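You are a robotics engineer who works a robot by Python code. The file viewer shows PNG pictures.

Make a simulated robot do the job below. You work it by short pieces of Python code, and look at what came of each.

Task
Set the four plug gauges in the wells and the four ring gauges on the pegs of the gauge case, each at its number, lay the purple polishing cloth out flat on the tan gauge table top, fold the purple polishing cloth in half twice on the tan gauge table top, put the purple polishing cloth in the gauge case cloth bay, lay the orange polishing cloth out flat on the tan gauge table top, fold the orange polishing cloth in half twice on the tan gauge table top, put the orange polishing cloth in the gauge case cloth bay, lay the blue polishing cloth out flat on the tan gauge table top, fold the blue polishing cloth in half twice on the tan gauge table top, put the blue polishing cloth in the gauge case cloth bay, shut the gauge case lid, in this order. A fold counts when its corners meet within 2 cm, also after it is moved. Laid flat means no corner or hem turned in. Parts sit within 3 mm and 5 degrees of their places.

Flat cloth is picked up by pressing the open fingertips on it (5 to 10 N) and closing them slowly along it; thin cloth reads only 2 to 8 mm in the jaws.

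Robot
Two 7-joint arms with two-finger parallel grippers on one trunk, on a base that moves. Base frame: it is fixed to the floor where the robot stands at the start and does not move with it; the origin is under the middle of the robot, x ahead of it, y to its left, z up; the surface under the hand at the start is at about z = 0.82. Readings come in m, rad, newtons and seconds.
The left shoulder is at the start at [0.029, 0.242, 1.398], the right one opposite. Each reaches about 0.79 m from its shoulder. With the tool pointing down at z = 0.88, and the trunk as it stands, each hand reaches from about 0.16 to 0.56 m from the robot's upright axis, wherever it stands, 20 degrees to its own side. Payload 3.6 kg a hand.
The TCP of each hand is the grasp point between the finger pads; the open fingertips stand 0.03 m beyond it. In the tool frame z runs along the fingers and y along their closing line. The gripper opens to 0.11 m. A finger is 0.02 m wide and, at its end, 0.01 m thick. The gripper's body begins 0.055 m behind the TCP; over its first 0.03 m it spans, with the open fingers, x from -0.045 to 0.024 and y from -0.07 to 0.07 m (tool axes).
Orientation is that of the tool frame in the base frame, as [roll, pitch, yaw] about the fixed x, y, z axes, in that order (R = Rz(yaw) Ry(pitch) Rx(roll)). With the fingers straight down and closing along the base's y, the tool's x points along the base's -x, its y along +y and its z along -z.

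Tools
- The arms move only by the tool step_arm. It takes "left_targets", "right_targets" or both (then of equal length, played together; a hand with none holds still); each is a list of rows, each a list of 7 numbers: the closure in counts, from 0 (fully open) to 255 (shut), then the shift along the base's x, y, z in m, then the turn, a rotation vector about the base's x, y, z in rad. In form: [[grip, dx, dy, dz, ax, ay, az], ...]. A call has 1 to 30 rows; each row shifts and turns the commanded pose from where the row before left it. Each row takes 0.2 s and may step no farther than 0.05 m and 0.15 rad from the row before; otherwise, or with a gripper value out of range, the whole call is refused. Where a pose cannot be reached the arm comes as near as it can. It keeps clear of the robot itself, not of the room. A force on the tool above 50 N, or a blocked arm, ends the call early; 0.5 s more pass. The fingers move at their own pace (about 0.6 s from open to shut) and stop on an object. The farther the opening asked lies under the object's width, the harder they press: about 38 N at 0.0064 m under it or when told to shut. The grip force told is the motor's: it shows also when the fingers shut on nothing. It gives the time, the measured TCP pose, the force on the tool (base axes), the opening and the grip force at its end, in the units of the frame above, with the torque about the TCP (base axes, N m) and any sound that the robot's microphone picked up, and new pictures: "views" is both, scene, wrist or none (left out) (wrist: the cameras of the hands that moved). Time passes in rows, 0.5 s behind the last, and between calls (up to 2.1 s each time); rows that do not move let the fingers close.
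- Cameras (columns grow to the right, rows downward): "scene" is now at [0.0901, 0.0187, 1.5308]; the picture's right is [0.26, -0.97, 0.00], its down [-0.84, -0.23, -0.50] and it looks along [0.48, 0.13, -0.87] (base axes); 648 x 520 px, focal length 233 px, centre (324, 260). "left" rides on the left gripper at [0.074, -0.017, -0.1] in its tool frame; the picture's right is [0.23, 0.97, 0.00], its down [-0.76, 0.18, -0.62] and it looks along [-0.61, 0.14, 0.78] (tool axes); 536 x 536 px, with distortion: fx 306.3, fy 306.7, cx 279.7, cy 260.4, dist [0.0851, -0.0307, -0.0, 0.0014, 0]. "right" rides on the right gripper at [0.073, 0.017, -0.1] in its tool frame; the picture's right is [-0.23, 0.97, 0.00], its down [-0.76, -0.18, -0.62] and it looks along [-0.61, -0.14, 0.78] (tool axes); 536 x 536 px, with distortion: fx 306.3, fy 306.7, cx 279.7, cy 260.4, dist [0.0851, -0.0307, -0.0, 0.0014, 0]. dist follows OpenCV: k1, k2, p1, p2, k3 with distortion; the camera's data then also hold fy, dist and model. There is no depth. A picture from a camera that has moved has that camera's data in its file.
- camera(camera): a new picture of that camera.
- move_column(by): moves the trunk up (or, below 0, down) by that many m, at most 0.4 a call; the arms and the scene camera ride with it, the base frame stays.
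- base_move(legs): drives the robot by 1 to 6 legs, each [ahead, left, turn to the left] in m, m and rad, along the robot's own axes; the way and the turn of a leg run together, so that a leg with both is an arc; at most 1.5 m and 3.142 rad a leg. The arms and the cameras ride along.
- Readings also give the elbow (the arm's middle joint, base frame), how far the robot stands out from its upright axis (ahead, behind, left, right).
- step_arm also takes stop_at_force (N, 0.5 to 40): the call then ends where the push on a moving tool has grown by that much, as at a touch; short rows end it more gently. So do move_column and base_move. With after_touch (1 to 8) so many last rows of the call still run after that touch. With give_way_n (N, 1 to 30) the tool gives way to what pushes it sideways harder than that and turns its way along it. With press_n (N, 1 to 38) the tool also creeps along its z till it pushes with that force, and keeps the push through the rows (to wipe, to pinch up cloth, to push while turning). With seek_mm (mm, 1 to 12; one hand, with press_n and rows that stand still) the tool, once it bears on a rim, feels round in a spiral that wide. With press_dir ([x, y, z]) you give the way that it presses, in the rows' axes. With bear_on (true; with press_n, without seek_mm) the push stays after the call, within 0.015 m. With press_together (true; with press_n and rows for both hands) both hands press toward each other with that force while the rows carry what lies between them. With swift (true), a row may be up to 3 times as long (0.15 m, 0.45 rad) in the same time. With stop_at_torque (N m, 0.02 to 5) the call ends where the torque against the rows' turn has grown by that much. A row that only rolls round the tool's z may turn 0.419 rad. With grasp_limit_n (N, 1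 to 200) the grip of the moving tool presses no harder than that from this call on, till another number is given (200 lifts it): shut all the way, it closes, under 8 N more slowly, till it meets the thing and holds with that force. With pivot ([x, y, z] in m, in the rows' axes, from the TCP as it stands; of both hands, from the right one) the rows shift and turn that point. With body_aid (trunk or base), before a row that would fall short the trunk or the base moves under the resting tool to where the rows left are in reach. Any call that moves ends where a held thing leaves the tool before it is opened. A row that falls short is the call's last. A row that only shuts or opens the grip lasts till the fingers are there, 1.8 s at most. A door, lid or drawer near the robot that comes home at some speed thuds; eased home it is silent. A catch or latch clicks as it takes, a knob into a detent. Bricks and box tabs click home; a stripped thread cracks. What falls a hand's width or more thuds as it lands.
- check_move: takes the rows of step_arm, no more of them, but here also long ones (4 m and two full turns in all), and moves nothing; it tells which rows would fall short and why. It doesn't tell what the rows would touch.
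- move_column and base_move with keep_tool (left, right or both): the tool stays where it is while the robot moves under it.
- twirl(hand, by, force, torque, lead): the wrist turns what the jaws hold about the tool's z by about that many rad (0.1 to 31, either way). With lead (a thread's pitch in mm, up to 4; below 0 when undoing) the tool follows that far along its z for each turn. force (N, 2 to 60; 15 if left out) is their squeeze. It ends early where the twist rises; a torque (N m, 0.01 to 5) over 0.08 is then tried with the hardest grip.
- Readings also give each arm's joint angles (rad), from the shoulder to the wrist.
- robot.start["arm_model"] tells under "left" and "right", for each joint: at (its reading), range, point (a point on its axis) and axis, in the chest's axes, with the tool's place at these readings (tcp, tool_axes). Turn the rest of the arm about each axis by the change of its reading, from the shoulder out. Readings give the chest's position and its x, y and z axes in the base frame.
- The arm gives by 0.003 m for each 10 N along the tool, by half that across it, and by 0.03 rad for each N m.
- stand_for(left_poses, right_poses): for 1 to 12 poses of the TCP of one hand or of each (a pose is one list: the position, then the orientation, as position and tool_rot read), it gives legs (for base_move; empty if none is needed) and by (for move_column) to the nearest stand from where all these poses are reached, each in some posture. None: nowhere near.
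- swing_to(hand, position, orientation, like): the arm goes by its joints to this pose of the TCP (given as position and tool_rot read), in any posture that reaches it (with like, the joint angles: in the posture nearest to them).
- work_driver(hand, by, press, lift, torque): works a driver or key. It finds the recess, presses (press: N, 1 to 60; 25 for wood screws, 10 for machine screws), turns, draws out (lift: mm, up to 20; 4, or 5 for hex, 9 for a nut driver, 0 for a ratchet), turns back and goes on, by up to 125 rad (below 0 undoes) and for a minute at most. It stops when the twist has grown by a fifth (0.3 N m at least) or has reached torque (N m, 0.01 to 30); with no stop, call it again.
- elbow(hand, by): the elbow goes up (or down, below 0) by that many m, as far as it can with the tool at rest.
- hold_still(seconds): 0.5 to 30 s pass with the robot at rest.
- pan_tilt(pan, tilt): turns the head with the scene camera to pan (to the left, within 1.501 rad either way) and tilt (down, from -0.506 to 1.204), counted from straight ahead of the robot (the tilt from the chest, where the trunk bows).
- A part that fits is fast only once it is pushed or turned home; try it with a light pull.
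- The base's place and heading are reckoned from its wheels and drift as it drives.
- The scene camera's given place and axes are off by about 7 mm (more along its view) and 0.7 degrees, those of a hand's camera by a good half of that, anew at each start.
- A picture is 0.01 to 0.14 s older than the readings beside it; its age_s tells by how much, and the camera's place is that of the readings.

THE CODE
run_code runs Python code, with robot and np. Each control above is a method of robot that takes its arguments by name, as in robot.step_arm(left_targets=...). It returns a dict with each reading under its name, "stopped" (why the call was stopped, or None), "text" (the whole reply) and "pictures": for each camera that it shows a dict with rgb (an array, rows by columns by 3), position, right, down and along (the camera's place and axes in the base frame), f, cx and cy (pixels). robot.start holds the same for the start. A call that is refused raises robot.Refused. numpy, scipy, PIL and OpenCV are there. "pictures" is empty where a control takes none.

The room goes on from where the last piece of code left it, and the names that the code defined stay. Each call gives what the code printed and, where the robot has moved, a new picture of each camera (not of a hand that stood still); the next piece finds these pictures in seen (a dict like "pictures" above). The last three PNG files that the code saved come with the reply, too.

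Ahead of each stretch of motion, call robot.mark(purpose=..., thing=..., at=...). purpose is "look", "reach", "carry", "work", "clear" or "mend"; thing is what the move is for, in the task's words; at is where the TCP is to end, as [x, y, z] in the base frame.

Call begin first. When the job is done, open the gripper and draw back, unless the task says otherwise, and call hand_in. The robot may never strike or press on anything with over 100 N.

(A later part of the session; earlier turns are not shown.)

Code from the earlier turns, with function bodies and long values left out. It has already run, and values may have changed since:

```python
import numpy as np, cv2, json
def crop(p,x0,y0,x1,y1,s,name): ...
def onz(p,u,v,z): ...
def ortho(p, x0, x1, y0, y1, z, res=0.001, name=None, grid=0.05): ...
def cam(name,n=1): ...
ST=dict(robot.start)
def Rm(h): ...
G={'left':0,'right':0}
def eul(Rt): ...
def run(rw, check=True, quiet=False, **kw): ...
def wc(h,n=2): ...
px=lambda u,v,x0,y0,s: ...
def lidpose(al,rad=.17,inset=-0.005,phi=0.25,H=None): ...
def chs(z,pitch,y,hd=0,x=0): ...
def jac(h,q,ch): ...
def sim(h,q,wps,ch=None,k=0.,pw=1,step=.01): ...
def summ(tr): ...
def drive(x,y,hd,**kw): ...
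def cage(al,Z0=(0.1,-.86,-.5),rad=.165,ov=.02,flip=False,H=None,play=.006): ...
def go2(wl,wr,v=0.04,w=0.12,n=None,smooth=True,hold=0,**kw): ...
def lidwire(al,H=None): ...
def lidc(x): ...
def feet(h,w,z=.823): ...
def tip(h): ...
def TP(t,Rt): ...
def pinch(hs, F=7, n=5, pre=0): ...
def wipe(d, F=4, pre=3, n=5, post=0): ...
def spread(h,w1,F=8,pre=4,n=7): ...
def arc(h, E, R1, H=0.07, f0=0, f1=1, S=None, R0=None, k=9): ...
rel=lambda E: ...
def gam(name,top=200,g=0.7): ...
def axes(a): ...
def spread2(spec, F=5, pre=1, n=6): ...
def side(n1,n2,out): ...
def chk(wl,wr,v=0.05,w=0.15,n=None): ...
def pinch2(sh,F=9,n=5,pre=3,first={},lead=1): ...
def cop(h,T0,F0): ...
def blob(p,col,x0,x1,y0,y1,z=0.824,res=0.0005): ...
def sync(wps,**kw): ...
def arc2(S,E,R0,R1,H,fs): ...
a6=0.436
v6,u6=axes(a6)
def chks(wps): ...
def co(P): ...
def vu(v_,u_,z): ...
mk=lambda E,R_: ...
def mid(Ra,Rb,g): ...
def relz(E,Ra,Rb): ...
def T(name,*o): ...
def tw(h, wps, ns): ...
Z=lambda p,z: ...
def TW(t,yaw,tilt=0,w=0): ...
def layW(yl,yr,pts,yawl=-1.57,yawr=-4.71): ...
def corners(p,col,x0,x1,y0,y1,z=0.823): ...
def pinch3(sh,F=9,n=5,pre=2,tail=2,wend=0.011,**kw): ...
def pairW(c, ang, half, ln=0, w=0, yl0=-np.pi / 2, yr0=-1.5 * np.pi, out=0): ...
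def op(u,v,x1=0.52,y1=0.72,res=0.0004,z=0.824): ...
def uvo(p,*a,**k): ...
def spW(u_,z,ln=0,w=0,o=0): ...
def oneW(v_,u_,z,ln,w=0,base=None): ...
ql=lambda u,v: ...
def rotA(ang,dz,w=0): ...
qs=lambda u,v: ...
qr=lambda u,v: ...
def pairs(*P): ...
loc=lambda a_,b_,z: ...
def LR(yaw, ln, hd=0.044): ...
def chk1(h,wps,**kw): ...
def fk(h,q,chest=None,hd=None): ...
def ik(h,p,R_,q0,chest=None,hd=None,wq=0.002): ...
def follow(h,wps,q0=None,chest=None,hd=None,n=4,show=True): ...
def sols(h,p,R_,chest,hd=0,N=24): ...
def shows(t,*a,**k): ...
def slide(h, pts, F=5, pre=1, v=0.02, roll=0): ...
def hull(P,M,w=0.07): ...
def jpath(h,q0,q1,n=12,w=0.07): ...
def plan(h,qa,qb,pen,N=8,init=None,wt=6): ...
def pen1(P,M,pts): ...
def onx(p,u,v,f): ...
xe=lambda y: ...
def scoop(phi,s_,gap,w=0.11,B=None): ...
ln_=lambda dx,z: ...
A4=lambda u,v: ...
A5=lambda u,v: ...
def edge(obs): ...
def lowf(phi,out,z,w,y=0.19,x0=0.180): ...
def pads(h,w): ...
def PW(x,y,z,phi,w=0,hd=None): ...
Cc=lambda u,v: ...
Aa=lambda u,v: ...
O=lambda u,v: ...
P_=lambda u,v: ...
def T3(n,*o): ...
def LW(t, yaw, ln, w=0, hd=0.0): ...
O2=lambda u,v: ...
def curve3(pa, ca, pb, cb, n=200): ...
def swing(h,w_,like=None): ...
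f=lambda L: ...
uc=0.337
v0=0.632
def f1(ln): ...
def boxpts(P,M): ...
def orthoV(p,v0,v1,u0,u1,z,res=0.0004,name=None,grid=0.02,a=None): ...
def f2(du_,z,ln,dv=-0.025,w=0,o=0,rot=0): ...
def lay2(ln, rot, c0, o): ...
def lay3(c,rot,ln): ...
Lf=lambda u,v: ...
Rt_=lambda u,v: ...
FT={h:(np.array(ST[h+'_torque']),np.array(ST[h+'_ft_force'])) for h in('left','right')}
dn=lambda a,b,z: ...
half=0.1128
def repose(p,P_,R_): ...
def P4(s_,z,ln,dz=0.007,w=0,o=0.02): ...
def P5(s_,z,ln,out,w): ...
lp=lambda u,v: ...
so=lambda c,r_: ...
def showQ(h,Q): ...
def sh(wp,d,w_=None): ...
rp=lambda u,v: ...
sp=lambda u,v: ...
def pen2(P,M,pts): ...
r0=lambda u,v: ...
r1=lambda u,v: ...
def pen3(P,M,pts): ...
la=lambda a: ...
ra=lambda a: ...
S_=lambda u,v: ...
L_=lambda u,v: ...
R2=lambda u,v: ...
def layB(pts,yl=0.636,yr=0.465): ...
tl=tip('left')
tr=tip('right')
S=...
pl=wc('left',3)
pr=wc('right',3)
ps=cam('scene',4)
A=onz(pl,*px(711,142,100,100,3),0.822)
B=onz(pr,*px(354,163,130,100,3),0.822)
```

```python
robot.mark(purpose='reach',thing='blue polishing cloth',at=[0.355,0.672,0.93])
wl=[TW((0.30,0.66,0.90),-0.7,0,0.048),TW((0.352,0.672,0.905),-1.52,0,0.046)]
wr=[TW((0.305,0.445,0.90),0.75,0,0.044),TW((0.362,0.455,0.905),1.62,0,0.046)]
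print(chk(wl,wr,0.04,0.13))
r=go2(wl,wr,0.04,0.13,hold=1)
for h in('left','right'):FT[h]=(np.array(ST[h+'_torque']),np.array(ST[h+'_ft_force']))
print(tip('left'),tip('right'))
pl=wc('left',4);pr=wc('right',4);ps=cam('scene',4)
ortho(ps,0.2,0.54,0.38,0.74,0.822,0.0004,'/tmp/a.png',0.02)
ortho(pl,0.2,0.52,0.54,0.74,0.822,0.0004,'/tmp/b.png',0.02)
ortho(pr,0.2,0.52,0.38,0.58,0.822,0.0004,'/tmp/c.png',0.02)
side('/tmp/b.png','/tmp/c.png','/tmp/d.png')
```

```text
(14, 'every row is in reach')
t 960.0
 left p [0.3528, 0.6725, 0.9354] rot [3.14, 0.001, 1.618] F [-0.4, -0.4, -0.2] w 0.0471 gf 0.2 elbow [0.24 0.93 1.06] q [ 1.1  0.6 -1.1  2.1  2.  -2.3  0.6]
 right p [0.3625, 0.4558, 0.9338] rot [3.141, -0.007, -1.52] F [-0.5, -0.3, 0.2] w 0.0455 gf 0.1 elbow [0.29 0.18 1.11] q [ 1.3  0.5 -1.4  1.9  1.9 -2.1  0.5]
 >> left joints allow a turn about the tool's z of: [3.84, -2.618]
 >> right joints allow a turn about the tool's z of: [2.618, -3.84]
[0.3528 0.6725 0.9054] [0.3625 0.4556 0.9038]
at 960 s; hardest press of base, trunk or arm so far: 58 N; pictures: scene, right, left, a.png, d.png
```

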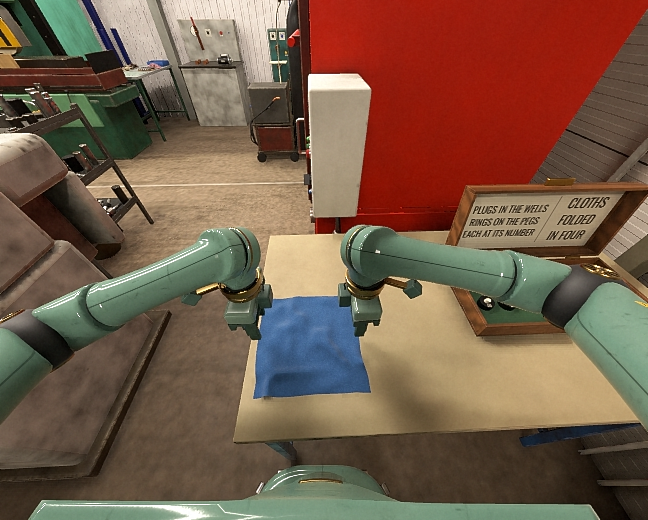

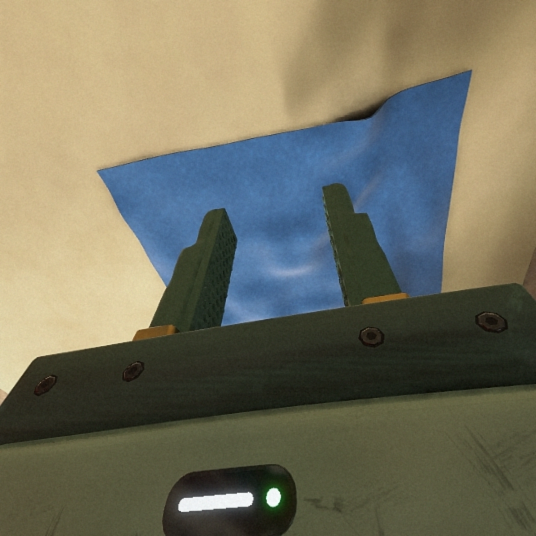

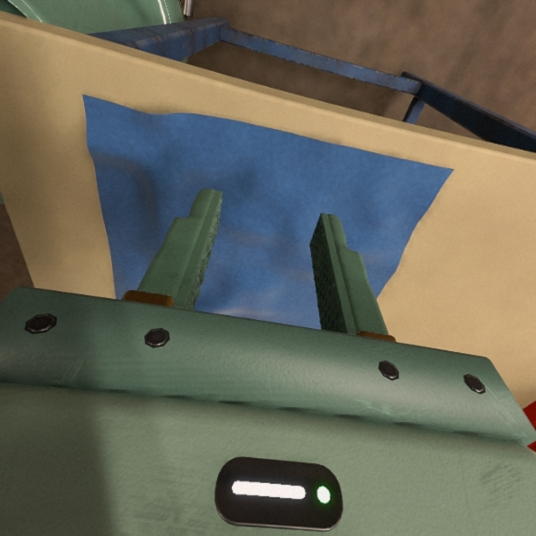

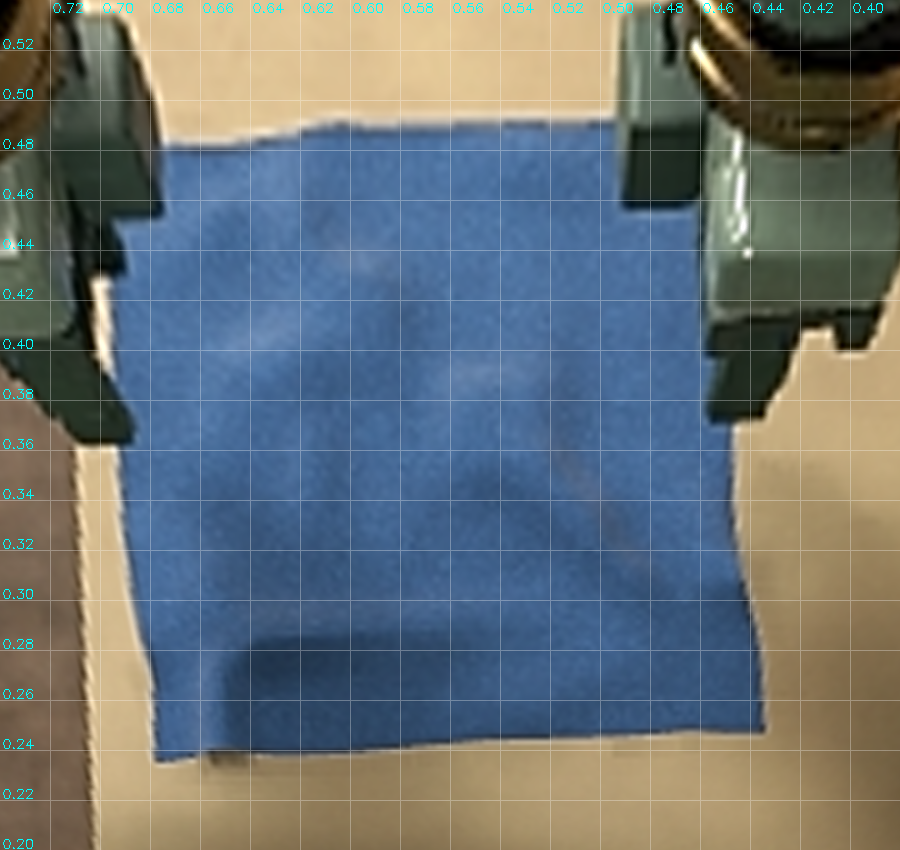

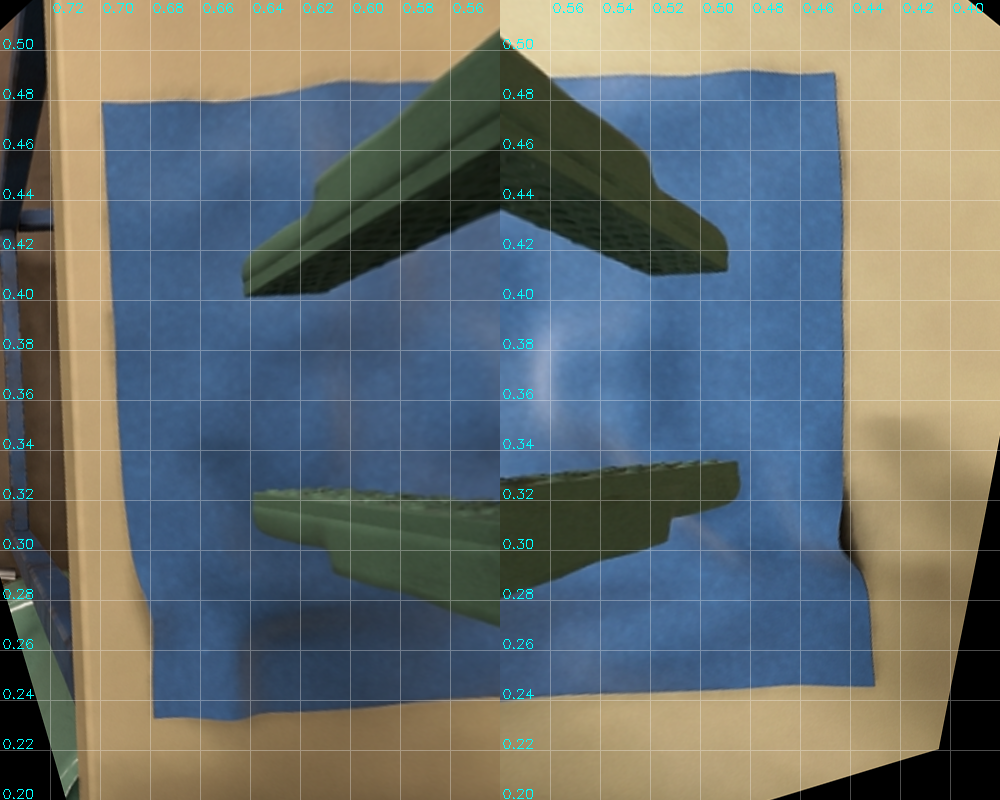

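```python
robot.mark(purpose='reach',thing='blue polishing cloth',at=[0.3575,0.6795,0.853])
wl=[TW((0.3575,0.6795,0.845),-1.519,0,0.046),TW((0.3575,0.6795,0.8265),-1.519,0,0.046)]
wr=[TW((0.3692,0.4562,0.845),1.623,0,0.046),TW((0.3692,0.4562,0.8265),1.623,0,0.046)]
S={'left':tw('left',wl,(3,3)),'right':tw('right',wr,(3,3))}
r=sync(S,quiet=True)
r=run({h:[[G[h],0,0,0,0,0,0]]*3 for h in('left','right')},press_n=9)
for h in('left','right'):print(tip(h),cop(h,*FT[h]))
```

```text
t 962.8
 left p [0.3574, 0.6793, 0.8531] rot [3.135, 0.0, 1.627] F [0.2, 1.4, 11.6] w 0.0460 gf 0.0 elbow [0.2  0.92 1.01] q [ 0.8  0.6 -1.   1.9  1.6 -2.2  0.3]
 right p [0.3684, 0.456, 0.8533] rot [-3.138, 0.002, -1.522] F [0.7, -1.6, 10.9] w 0.0455 gf 0.1 elbow [0.27 0.18 1.05] q [ 1.1  0.4 -1.4  1.8  1.7 -1.9  0.3]
 >> left joints allow a turn about the tool's z of: [3.316, -2.618]
 >> right joints allow a turn about the tool's z of: [2.618, -3.316]
[0.3576 0.6793 0.8231] (array([-0.0104, -0.0032]), array([  1.8,   0.8, -11.8]))
[0.3685 0.4561 0.8233] (array([0.0015, 0.011 ]), array([  1.3,  -1.2, -10.7]))
at 963 s; hardest press of base, trunk or arm so far: 58 N; pictures: scene, right, left
```

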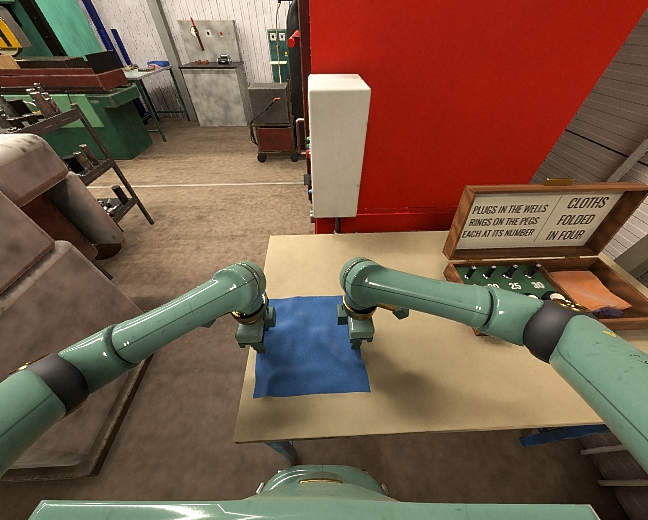

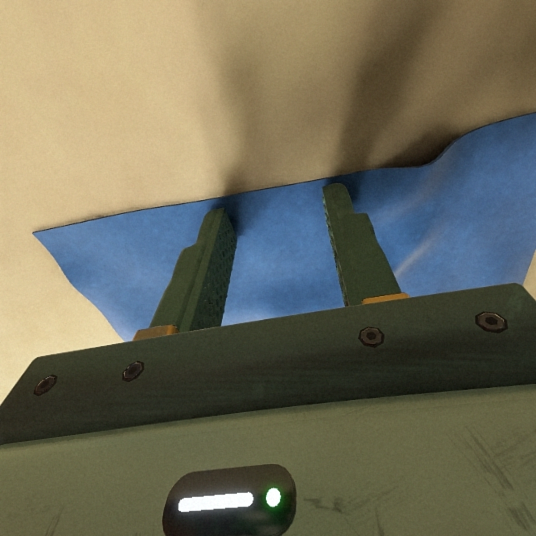

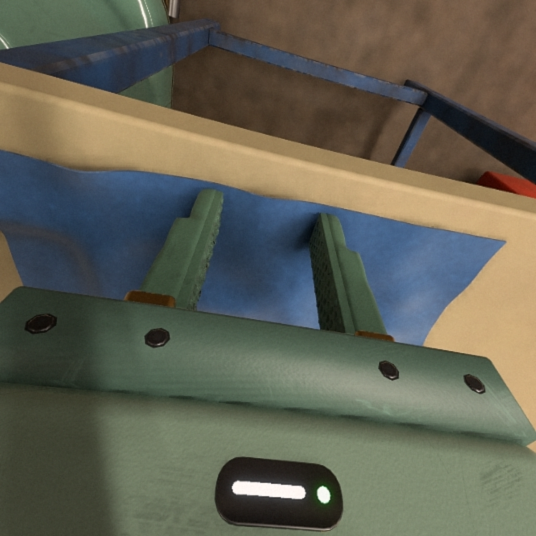

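```python
rv=Rm('right').apply([-0.004,0,0])
r=run({'left':[[G['left'],0,0,0,0,0,0]]*2,'right':[[G['right'],0,0,0,*map(float,rv)],[G['right'],0,0,0,0,0,0]]},press_n=9,quiet=True)
cs={h:cop(h,*FT[h]) for h in('left','right')};print(cs)
if all(abs(c[0][1])<0.009 for c in cs.values()):
    r=pinch3({'left':(0,0),'right':(0,0)},F=9,n=6,pre=1)
    print(tip('left'),tip('right'))
    pl=wc('left',3);pr=wc('right',3)
    ortho(pl,0.2,0.52,0.54,0.74,0.822,0.0004,'/tmp/b.png',0.02)
    ortho(pr,0.2,0.52,0.38,0.58,0.822,0.0004,'/tmp/c.png',0.02)
    side('/tmp/b.png','/tmp/c.png','/tmp/d.png')
```

```text
{'left': (array([-0.0084, -0.0006]), array([ 1.5,  0.4, -8.9])), 'right': (array([0.0035, 0.0061]), array([ 1.2,  0.7, -8.4]))}
t 971.2
 left p [0.3569, 0.679, 0.8531] rot [3.136, 0.003, 1.626] F [-1.7, 0.9, 9.1] w 0.0029 gf 8.4 elbow [0.2  0.92 1.01] q [ 0.8  0.6 -1.   1.9  1.6 -2.2  0.3]
 right p [0.3681, 0.4568, 0.8532] rot [3.141, 0.0, -1.52] F [-1.7, -2.4, 11.2] w 0.0031 gf 5.1 elbow [0.27 0.19 1.05] q [ 1.1  0.4 -1.4  1.8  1.7 -1.9  0.3]
 >> left joints allow a turn about the tool's z of: [3.316, -2.618]
 >> right joints allow a turn about the tool's z of: [2.618, -3.316]
[0.3571 0.6789 0.8231] [0.3681 0.4568 0.8232]
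at 971 s; hardest press of base, trunk or arm so far: 58 N; pictures: scene, right, left, d.png
```

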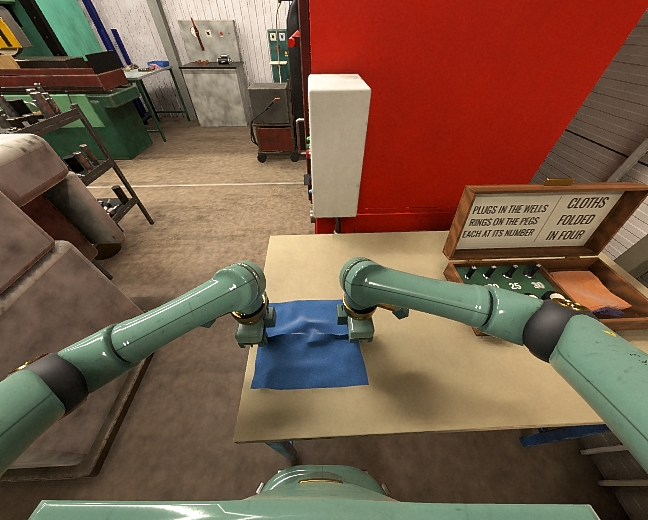

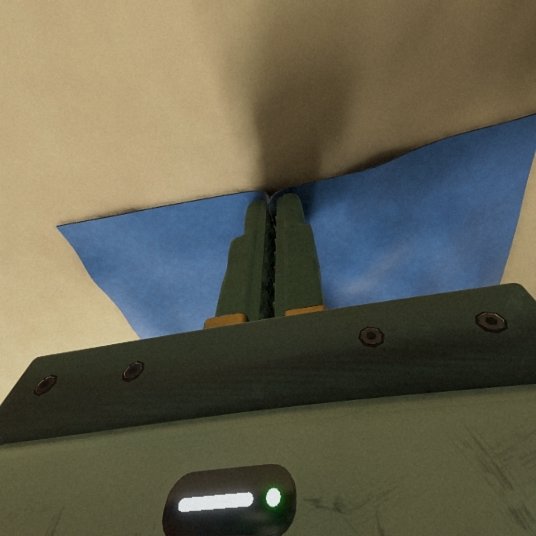

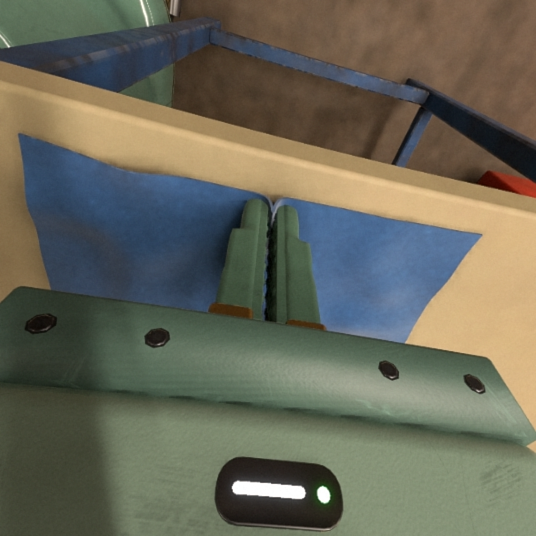

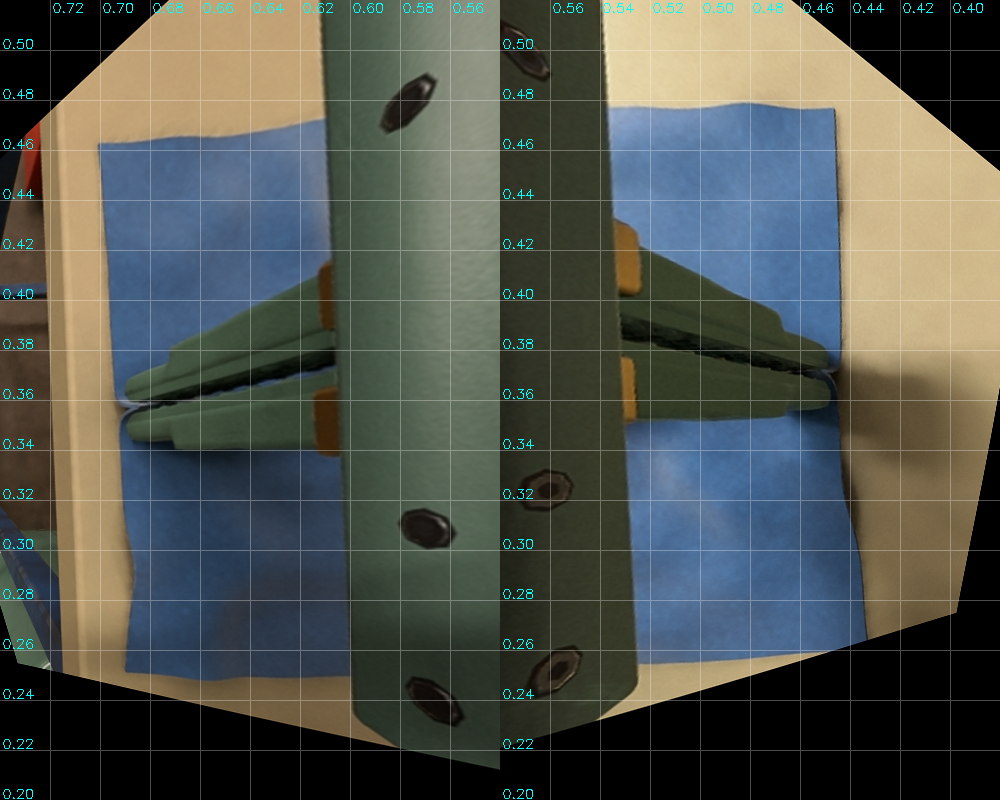

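```python
half=0.112
def f1b(ln):
    P=[pairW((0.364,0.568,0.87),0.05,half),pairW((0.39,0.568,0.945),0.05+a6*0.35,half),pairW(vu(v0,uc,0.945),a6,half,0.15),pairW(vu(v0-0.004,uc,0.926),a6,half,0.25),pairW(vu(v0-0.027,uc,0.905),a6,half,0.35*ln/.5),pairW(vu(v0-0.067,uc,0.870),a6,half,ln*0.9),pairW(vu(v0-0.093,uc,0.854),a6,half,ln),pairW(vu(v0-0.106,uc,0.849),a6,half,ln)]
    return [p[0] for p in P],[p[1] for p in P]
for ln in (0.5,0.6,0.7):
    wl,wr=f1b(ln);print(ln,chk(wl,wr))
print(vu(v0,uc,0.945),vu(v0-0.106,uc,0.849))
```

```text
0.5 (10, 'every row is in reach')
0.6 (10, "left hand would fall short: row 10 (row 10: the arm would meet the robot's body; short by 0.013 m and 0.0 rad; the last pose is in reach with the trunk moved by 0.05 m; with body_aid the robot looks for a place from which the rows are in reach)")
0.7 (11, "left hand would fall short: row 10, 11 (row 10: the arm would meet the robot's body; short by 0.013 m and 0.035 rad; the last pose is in reach with the trunk moved by 0.05 m; with body_aid the robot looks for a place from which the rows are in reach)")
[0.4306 0.5724 0.945 ] [0.3345 0.5276 0.849 ]
at 971 s; hardest press of base, trunk or arm so far: 58 N; pictures: scene
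```

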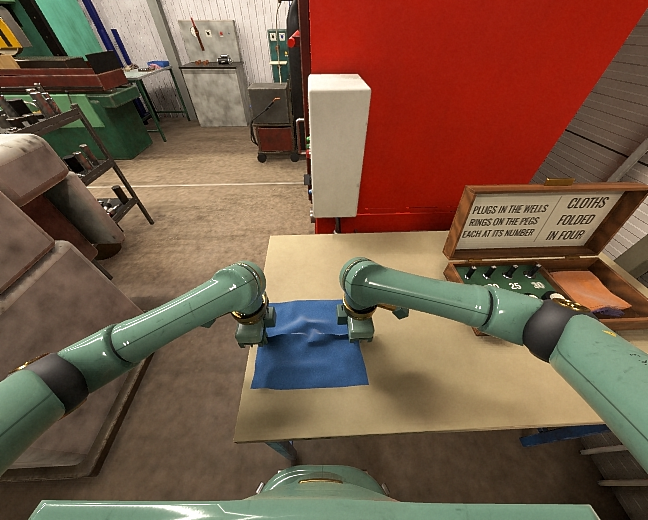

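```python
wl,wr=f1b(0.5)
robot.mark(purpose='work',thing='blue polishing cloth',at=[float(x) for x in wl[-1][0]])
r=go2(wl[:3],wr[:3],v=0.018)
print(tip('left'),tip('right'))
pl=wc('left',1);pr=wc('right',1);ps=cam('scene',1)
crop(ps,230,240,410,380,5,'/tmp/a.png')
```

```text
t 974.4
 left p [0.3792, 0.6724, 0.9707] rot [2.995, -0.002, 2.005] F [0.1, -0.5, -0.2] w 0.0029 gf 7.6 elbow [0.26 0.93 1.1 ] q [ 1.2  0.6 -1.2  2.1  2.  -2.3  1. ]
 right p [0.4746, 0.4681, 0.9699] rot [-2.993, 0.001, -1.138] F [-0.1, -0.4, 0.1] w 0.0029 gf 5.0 elbow [0.3  0.21 1.11] q [ 1.3  0.3 -1.2  1.6  1.8 -2.  -0.2]
 >> left joints allow a turn about the tool's z of: [4.189, -2.094]
 >> right joints allow a turn about the tool's z of: [3.316, -2.793]
[0.3832 0.6743 0.941 ] [0.4786 0.47   0.9402]
at 975 s; hardest press of base, trunk or arm so far: 58 N; pictures: scene, right, left, a.png
```

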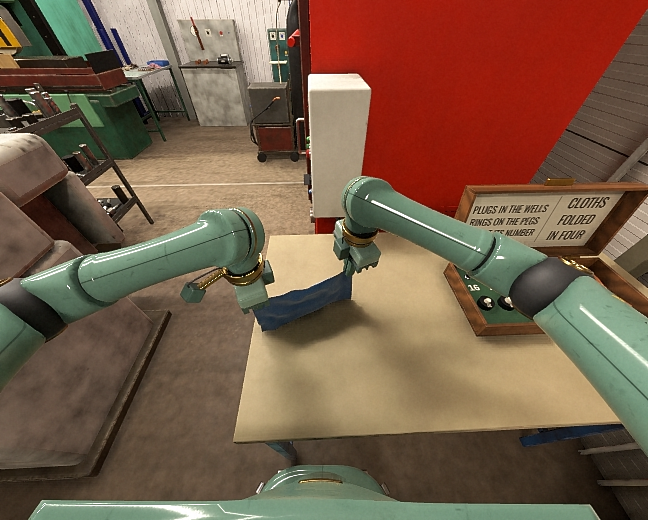

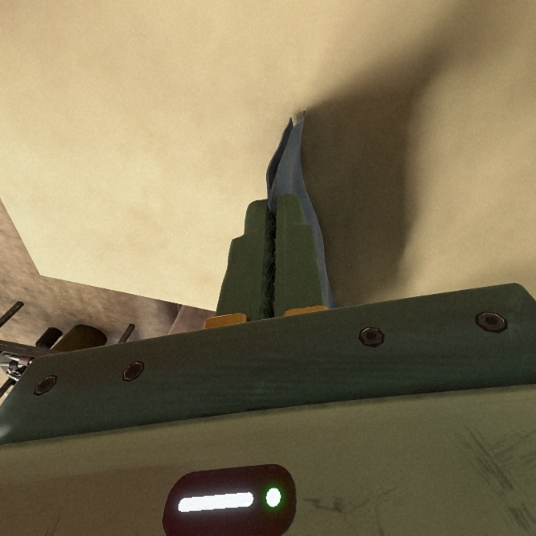

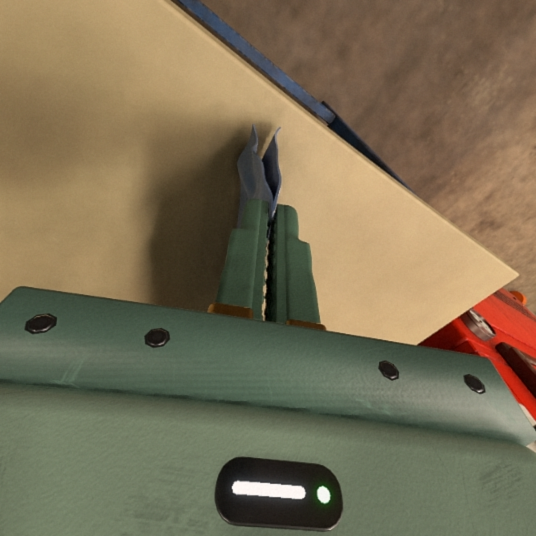

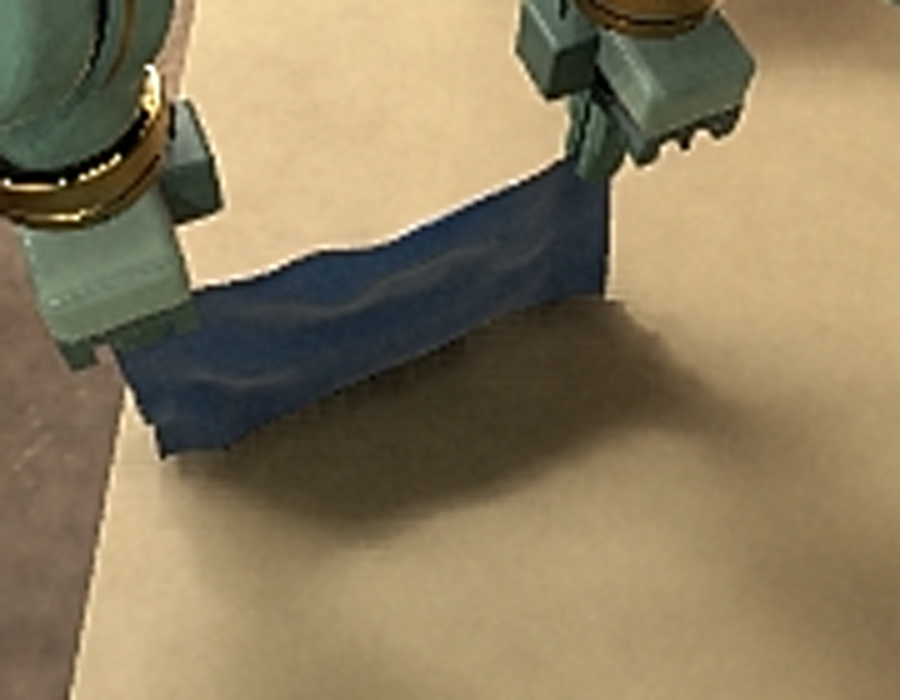

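```python
r=go2(wl[3:],wr[3:],v=0.013)
print(tip('left'),tip('right'))
pl=wc('left',3);pr=wc('right',3);ps=cam('scene',3)
crop(ps,230,260,410,400,5,'/tmp/a.png')
crop(pl,180,100,536,340,3,'/tmp/b.png');gam('/tmp/b.png',200,0.7)
crop(pr,0,100,356,340,3,'/tmp/c.png');gam('/tmp/c.png',200,0.7)
```

```text
t 978.0
 left p [0.275, 0.623, 0.8753] rot [2.644, 0.0, 2.005] F [0.3, -0.6, -0.6] w 0.0029 gf 7.7 elbow [0.27 0.86 1.06] q [ 1.2  0.4 -1.8  2.3  1.6 -2.5  1.7]
 right p [0.369, 0.4198, 0.8753] rot [-2.644, -0.002, -1.131] F [-0.3, -0.4, 0.6] w 0.0029 gf 4.5 elbow [0.19 0.11 1.03] q [ 0.8  0.7 -1.2  2.2  1.  -1.6 -0.2]
 >> left joints allow a turn about the tool's z of: [4.712, -1.222]
 >> right joints allow a turn about the tool's z of: [4.014, -3.665]
[0.288  0.629  0.8489] [0.382  0.4258 0.8489]
at 978 s; hardest press of base, trunk or arm so far: 58 N; pictures: scene, right, left, a.png, b.png, c.png
```

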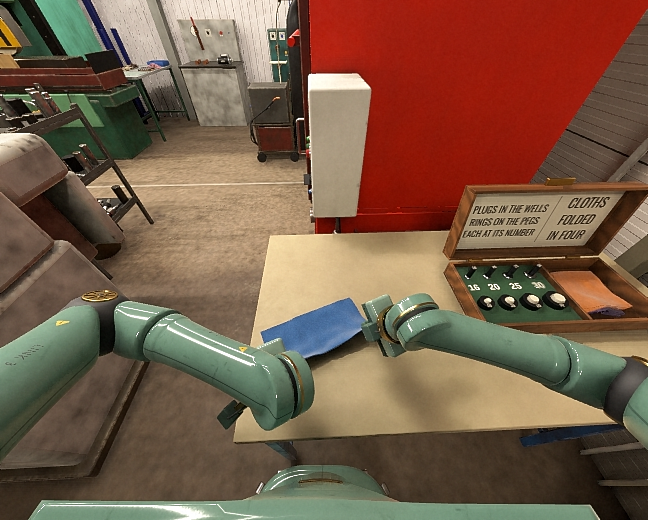

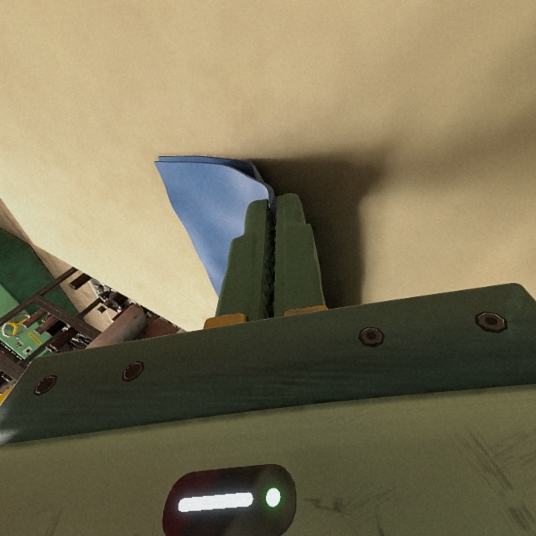

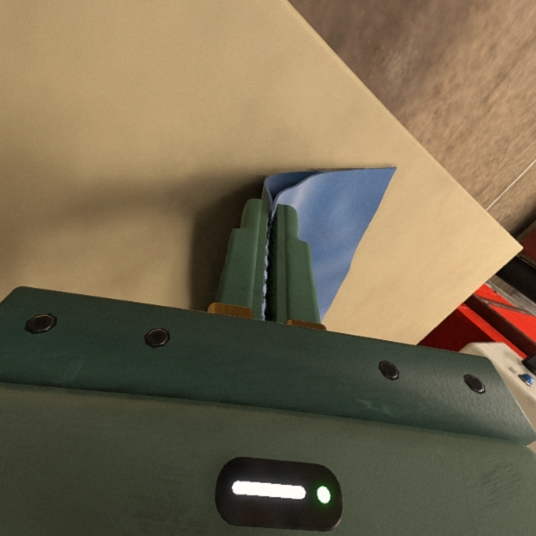

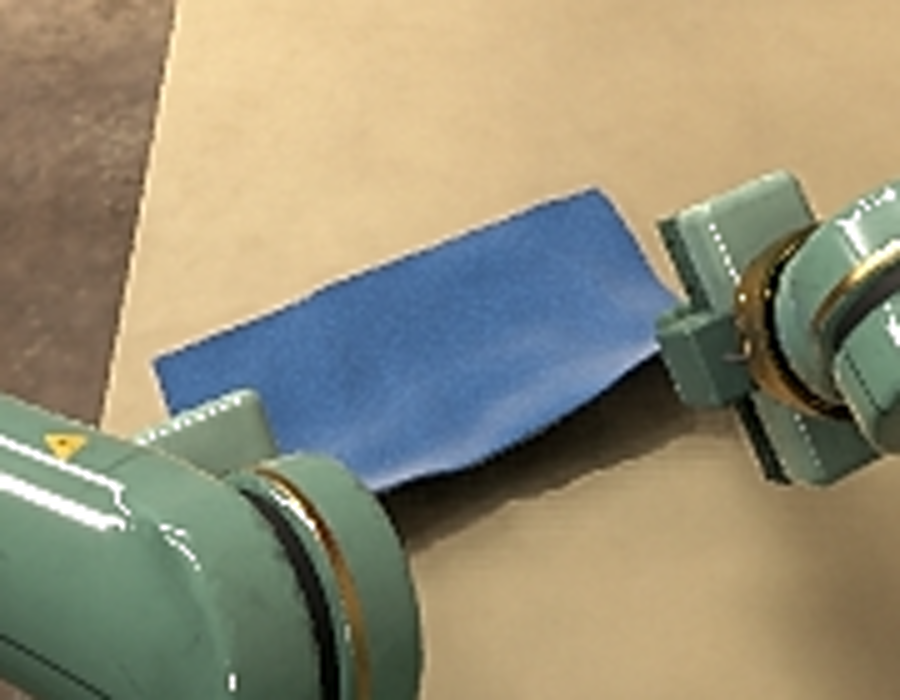

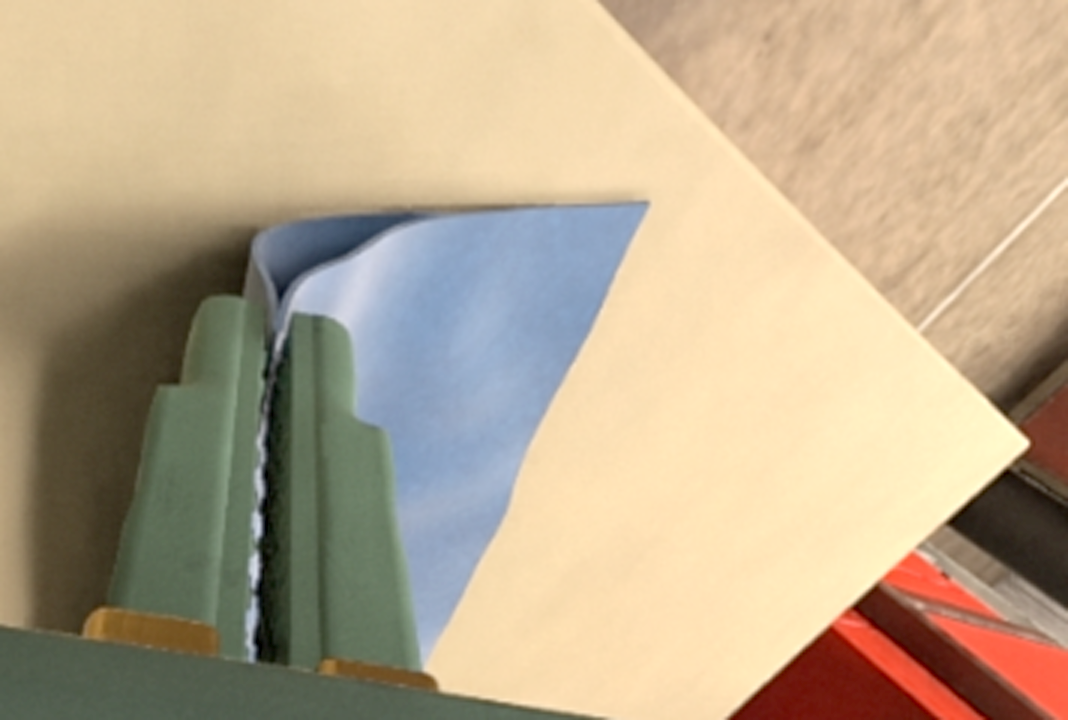

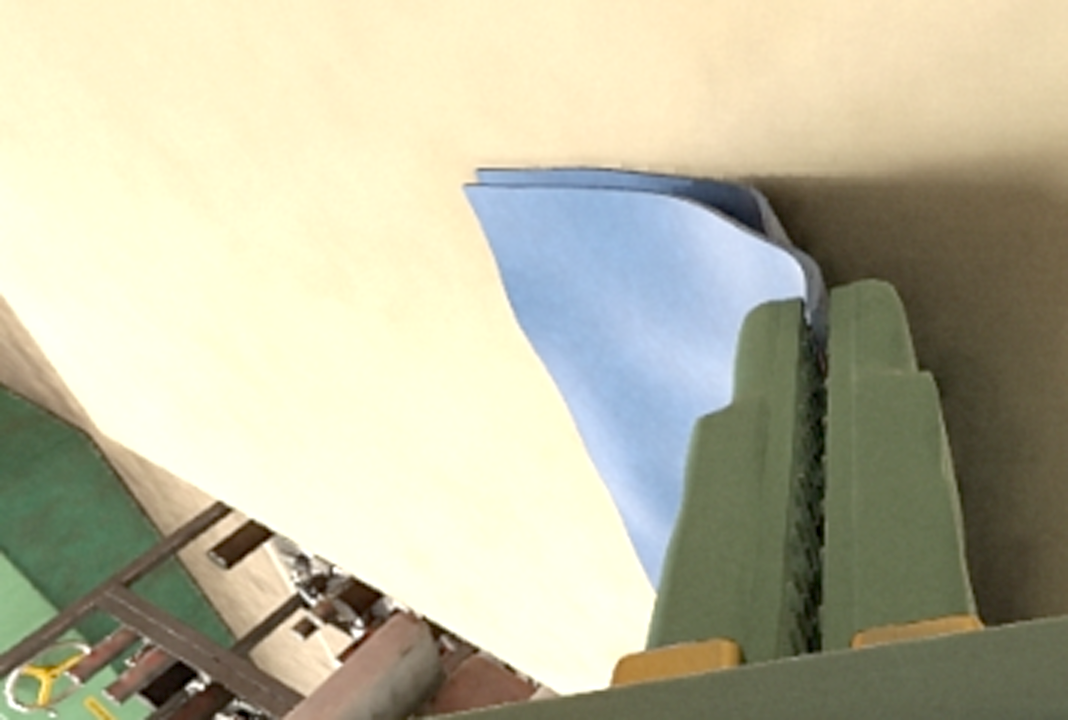

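```python
tl=tip('left');tr=tip('right');zz=np.array([0,0,1.])
wl=[LW(tl-v6*0.002,a6-np.pi/2,0.49,0.02,a6),LW(tl+u6*0.008-v6*0.004,a6-np.pi/2,0.46,0.04,a6),LW(tl+u6*0.028-v6*0.004,a6-np.pi/2,0.39,0.04,a6),LW(tl+u6*0.032+zz*0.03,a6-np.pi/2+0.1,0.28,0.045,a6)]
wr=[LW(tr-v6*0.002,a6+np.pi/2,0.5,0.02,a6),LW(tr-u6*0.008-v6*0.004,a6+np.pi/2,0.5,0.04,a6),LW(tr-u6*0.028-v6*0.004,a6+np.pi/2,0.46,0.04,a6),LW(tr-u6*0.032+zz*0.03,a6+np.pi/2+0.1,0.35,0.04,a6)]
S={'left':tw('left',wl,(1,2,2,2)),'right':tw('right',wr,(1,2,2,2))};c=chks(S);print(c)
if 'every' in c:
    robot.mark(purpose='clear',thing='blue polishing cloth',at=[float(x) for x in wl[-1][0]])
    r=sync(S)
    pl=wc('left',3);pr=wc('right',3);ps=cam('scene',3)
    crop(ps,230,260,410,400,5,'/tmp/a.png')
    crop(pl,160,120,516,360,3,'/tmp/b.png');gam('/tmp/b.png',200,0.7)
    crop(pr,40,120,396,360,3,'/tmp/c.png');gam('/tmp/c.png',200,0.7)
```

```text
every row is in reach
t 980.7
 left p [0.2668, 0.6545, 0.907] rot [2.855, 0.03, 2.102] F [0.0, -0.8, -0.2] w 0.0434 gf 0.1 elbow [0.26 0.92 1.08] q [ 1.2  0.6 -1.6  2.4  1.7 -2.3  1.6]
 right p [0.3855, 0.3928, 0.907] rot [-2.792, -0.031, -1.046] F [-0.4, -0.2, -0.1] w 0.0398 gf 0.0 elbow [0.22 0.1  1.06] q [ 1.   0.7 -1.2  2.1  1.4 -1.8 -0.3]
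 >> left joints allow a turn about the tool's z of: [4.712, -1.396]
 >> right joints allow a turn about the tool's z of: [3.316, -2.793]
at 981 s; hardest press of base, trunk or arm so far: 58 N; pictures: scene, right, left, a.png, b.png, c.png
```

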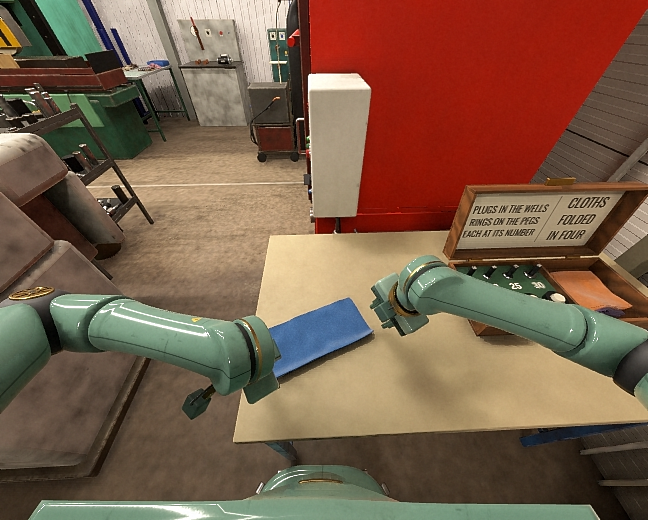

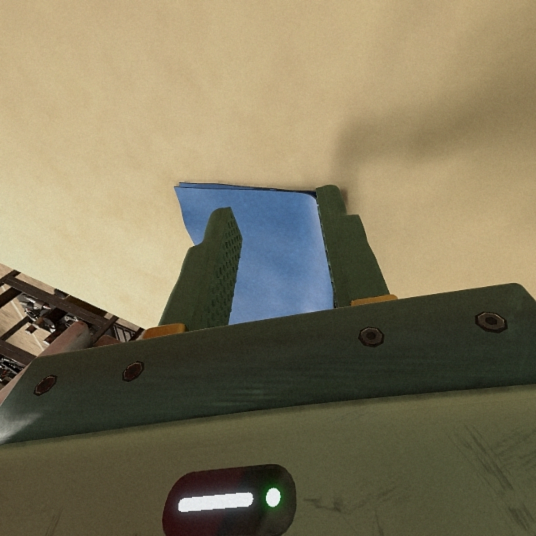

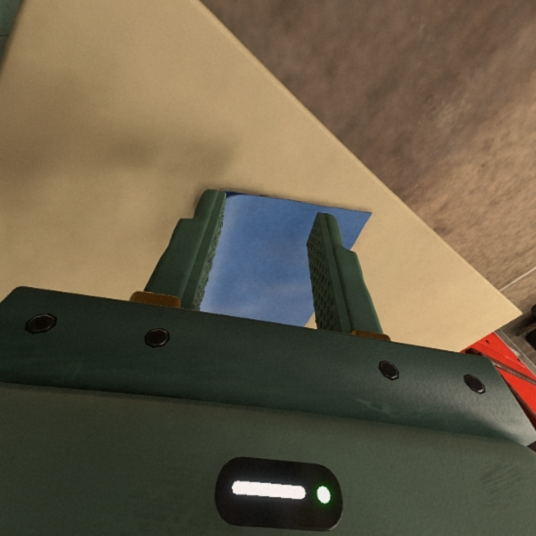

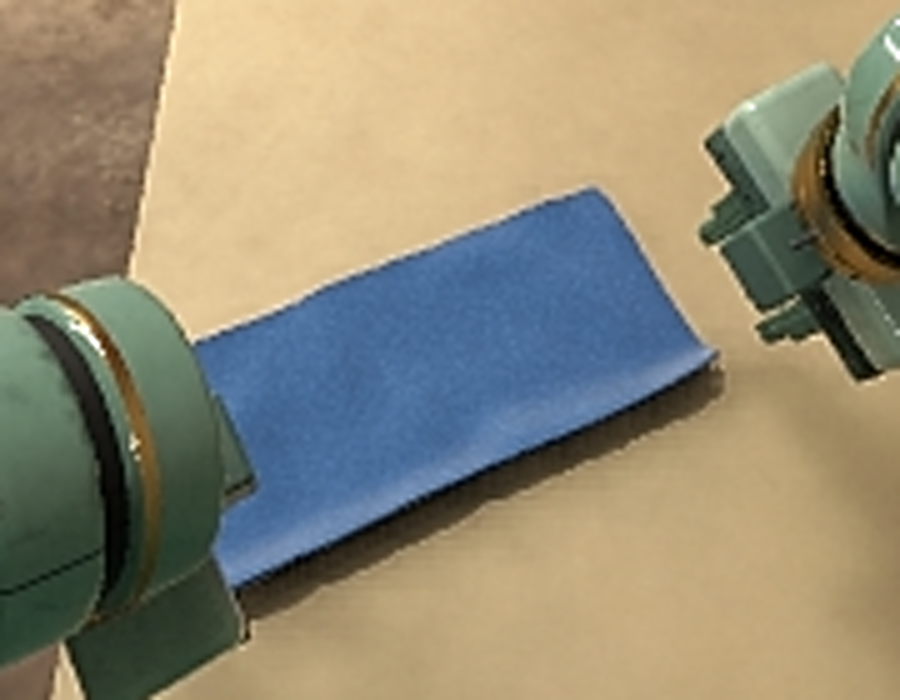

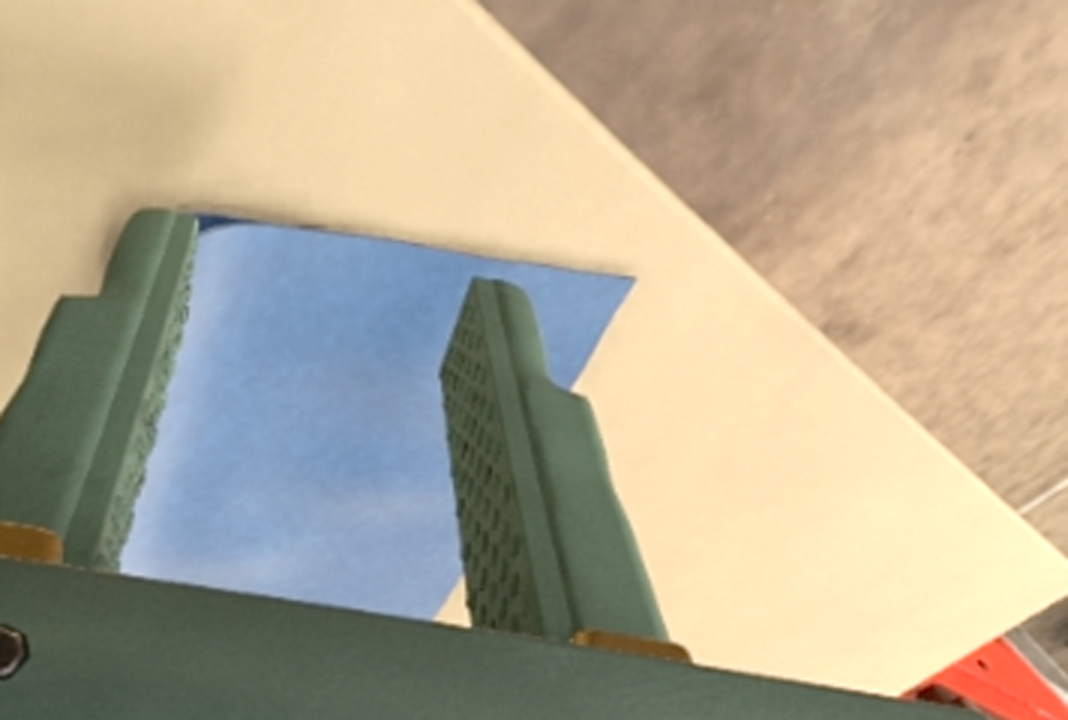

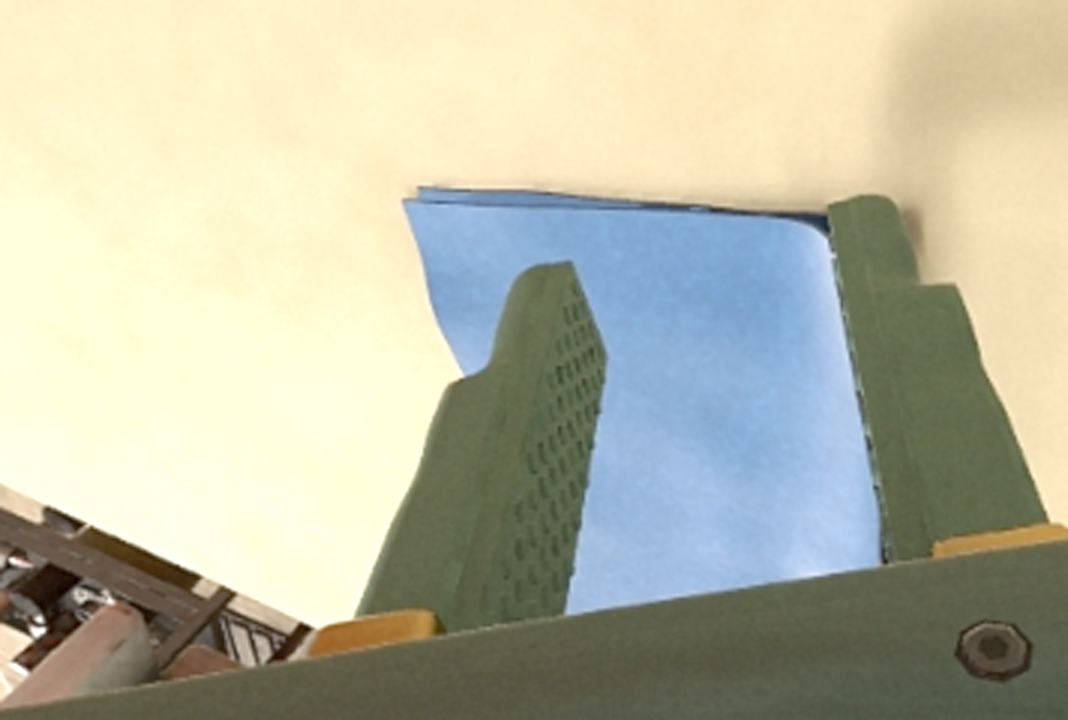

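```python
pl0,pr0,ps0=pl,pr,ps
wl=[LW(vu(0.515,0.43,0.905),a6-0.8,0.12,0.05,a6),TW(vu(0.505,0.35,0.90),a6,0.04,0.056)]
wr=[LW(vu(0.59,0.22,0.92),a6+np.pi-0.8,0.12,0.04,a6),TW(vu(0.66,0.30,0.93),a6+np.pi,0.1,0.04)]
c=chk(wl,wr,0.04,0.13);print(c)
if 'every' in c[1]:
    robot.mark(purpose='reach',thing='blue polishing cloth',at=[float(x) for x in wl[-1][0]])
    r=go2(wl,wr,0.04,0.13,hold=1)
    for h in('left','right'):FT[h]=(np.array(ST[h+'_torque']),np.array(ST[h+'_ft_force']))
    pl=wc('left',4);pr=wc('right',4);ps=cam('scene',4)
    crop(ps,230,260,410,400,5,'/tmp/a.png')
```

```text
(14, 'every row is in reach')
t 983.8
 left p [0.3092, 0.5306, 0.9302] rot [-3.138, 0.04, -2.704] F [-0.5, -0.3, 0.1] w 0.0554 gf 0.0 elbow [0.31 0.82 1.11] q [ 1.4  0.2 -1.6  1.9  1.9 -2.   2.8]
 right p [0.4743, 0.5516, 0.96] rot [-3.14, 0.105, 0.443] F [-0.4, -0.5, 0.2] w 0.0398 gf 0.0 elbow [0.31 0.33 1.13] q [ 1.4 -0.1 -1.2  1.   2.  -2.2 -1.8]
 >> left joints allow a turn about the tool's z of: [6.109, -0.175]
 >> right joints allow a turn about the tool's z of: [5.236, -1.396]
at 984 s; hardest press of base, trunk or arm so far: 58 N; pictures: scene, right, left, a.png
```

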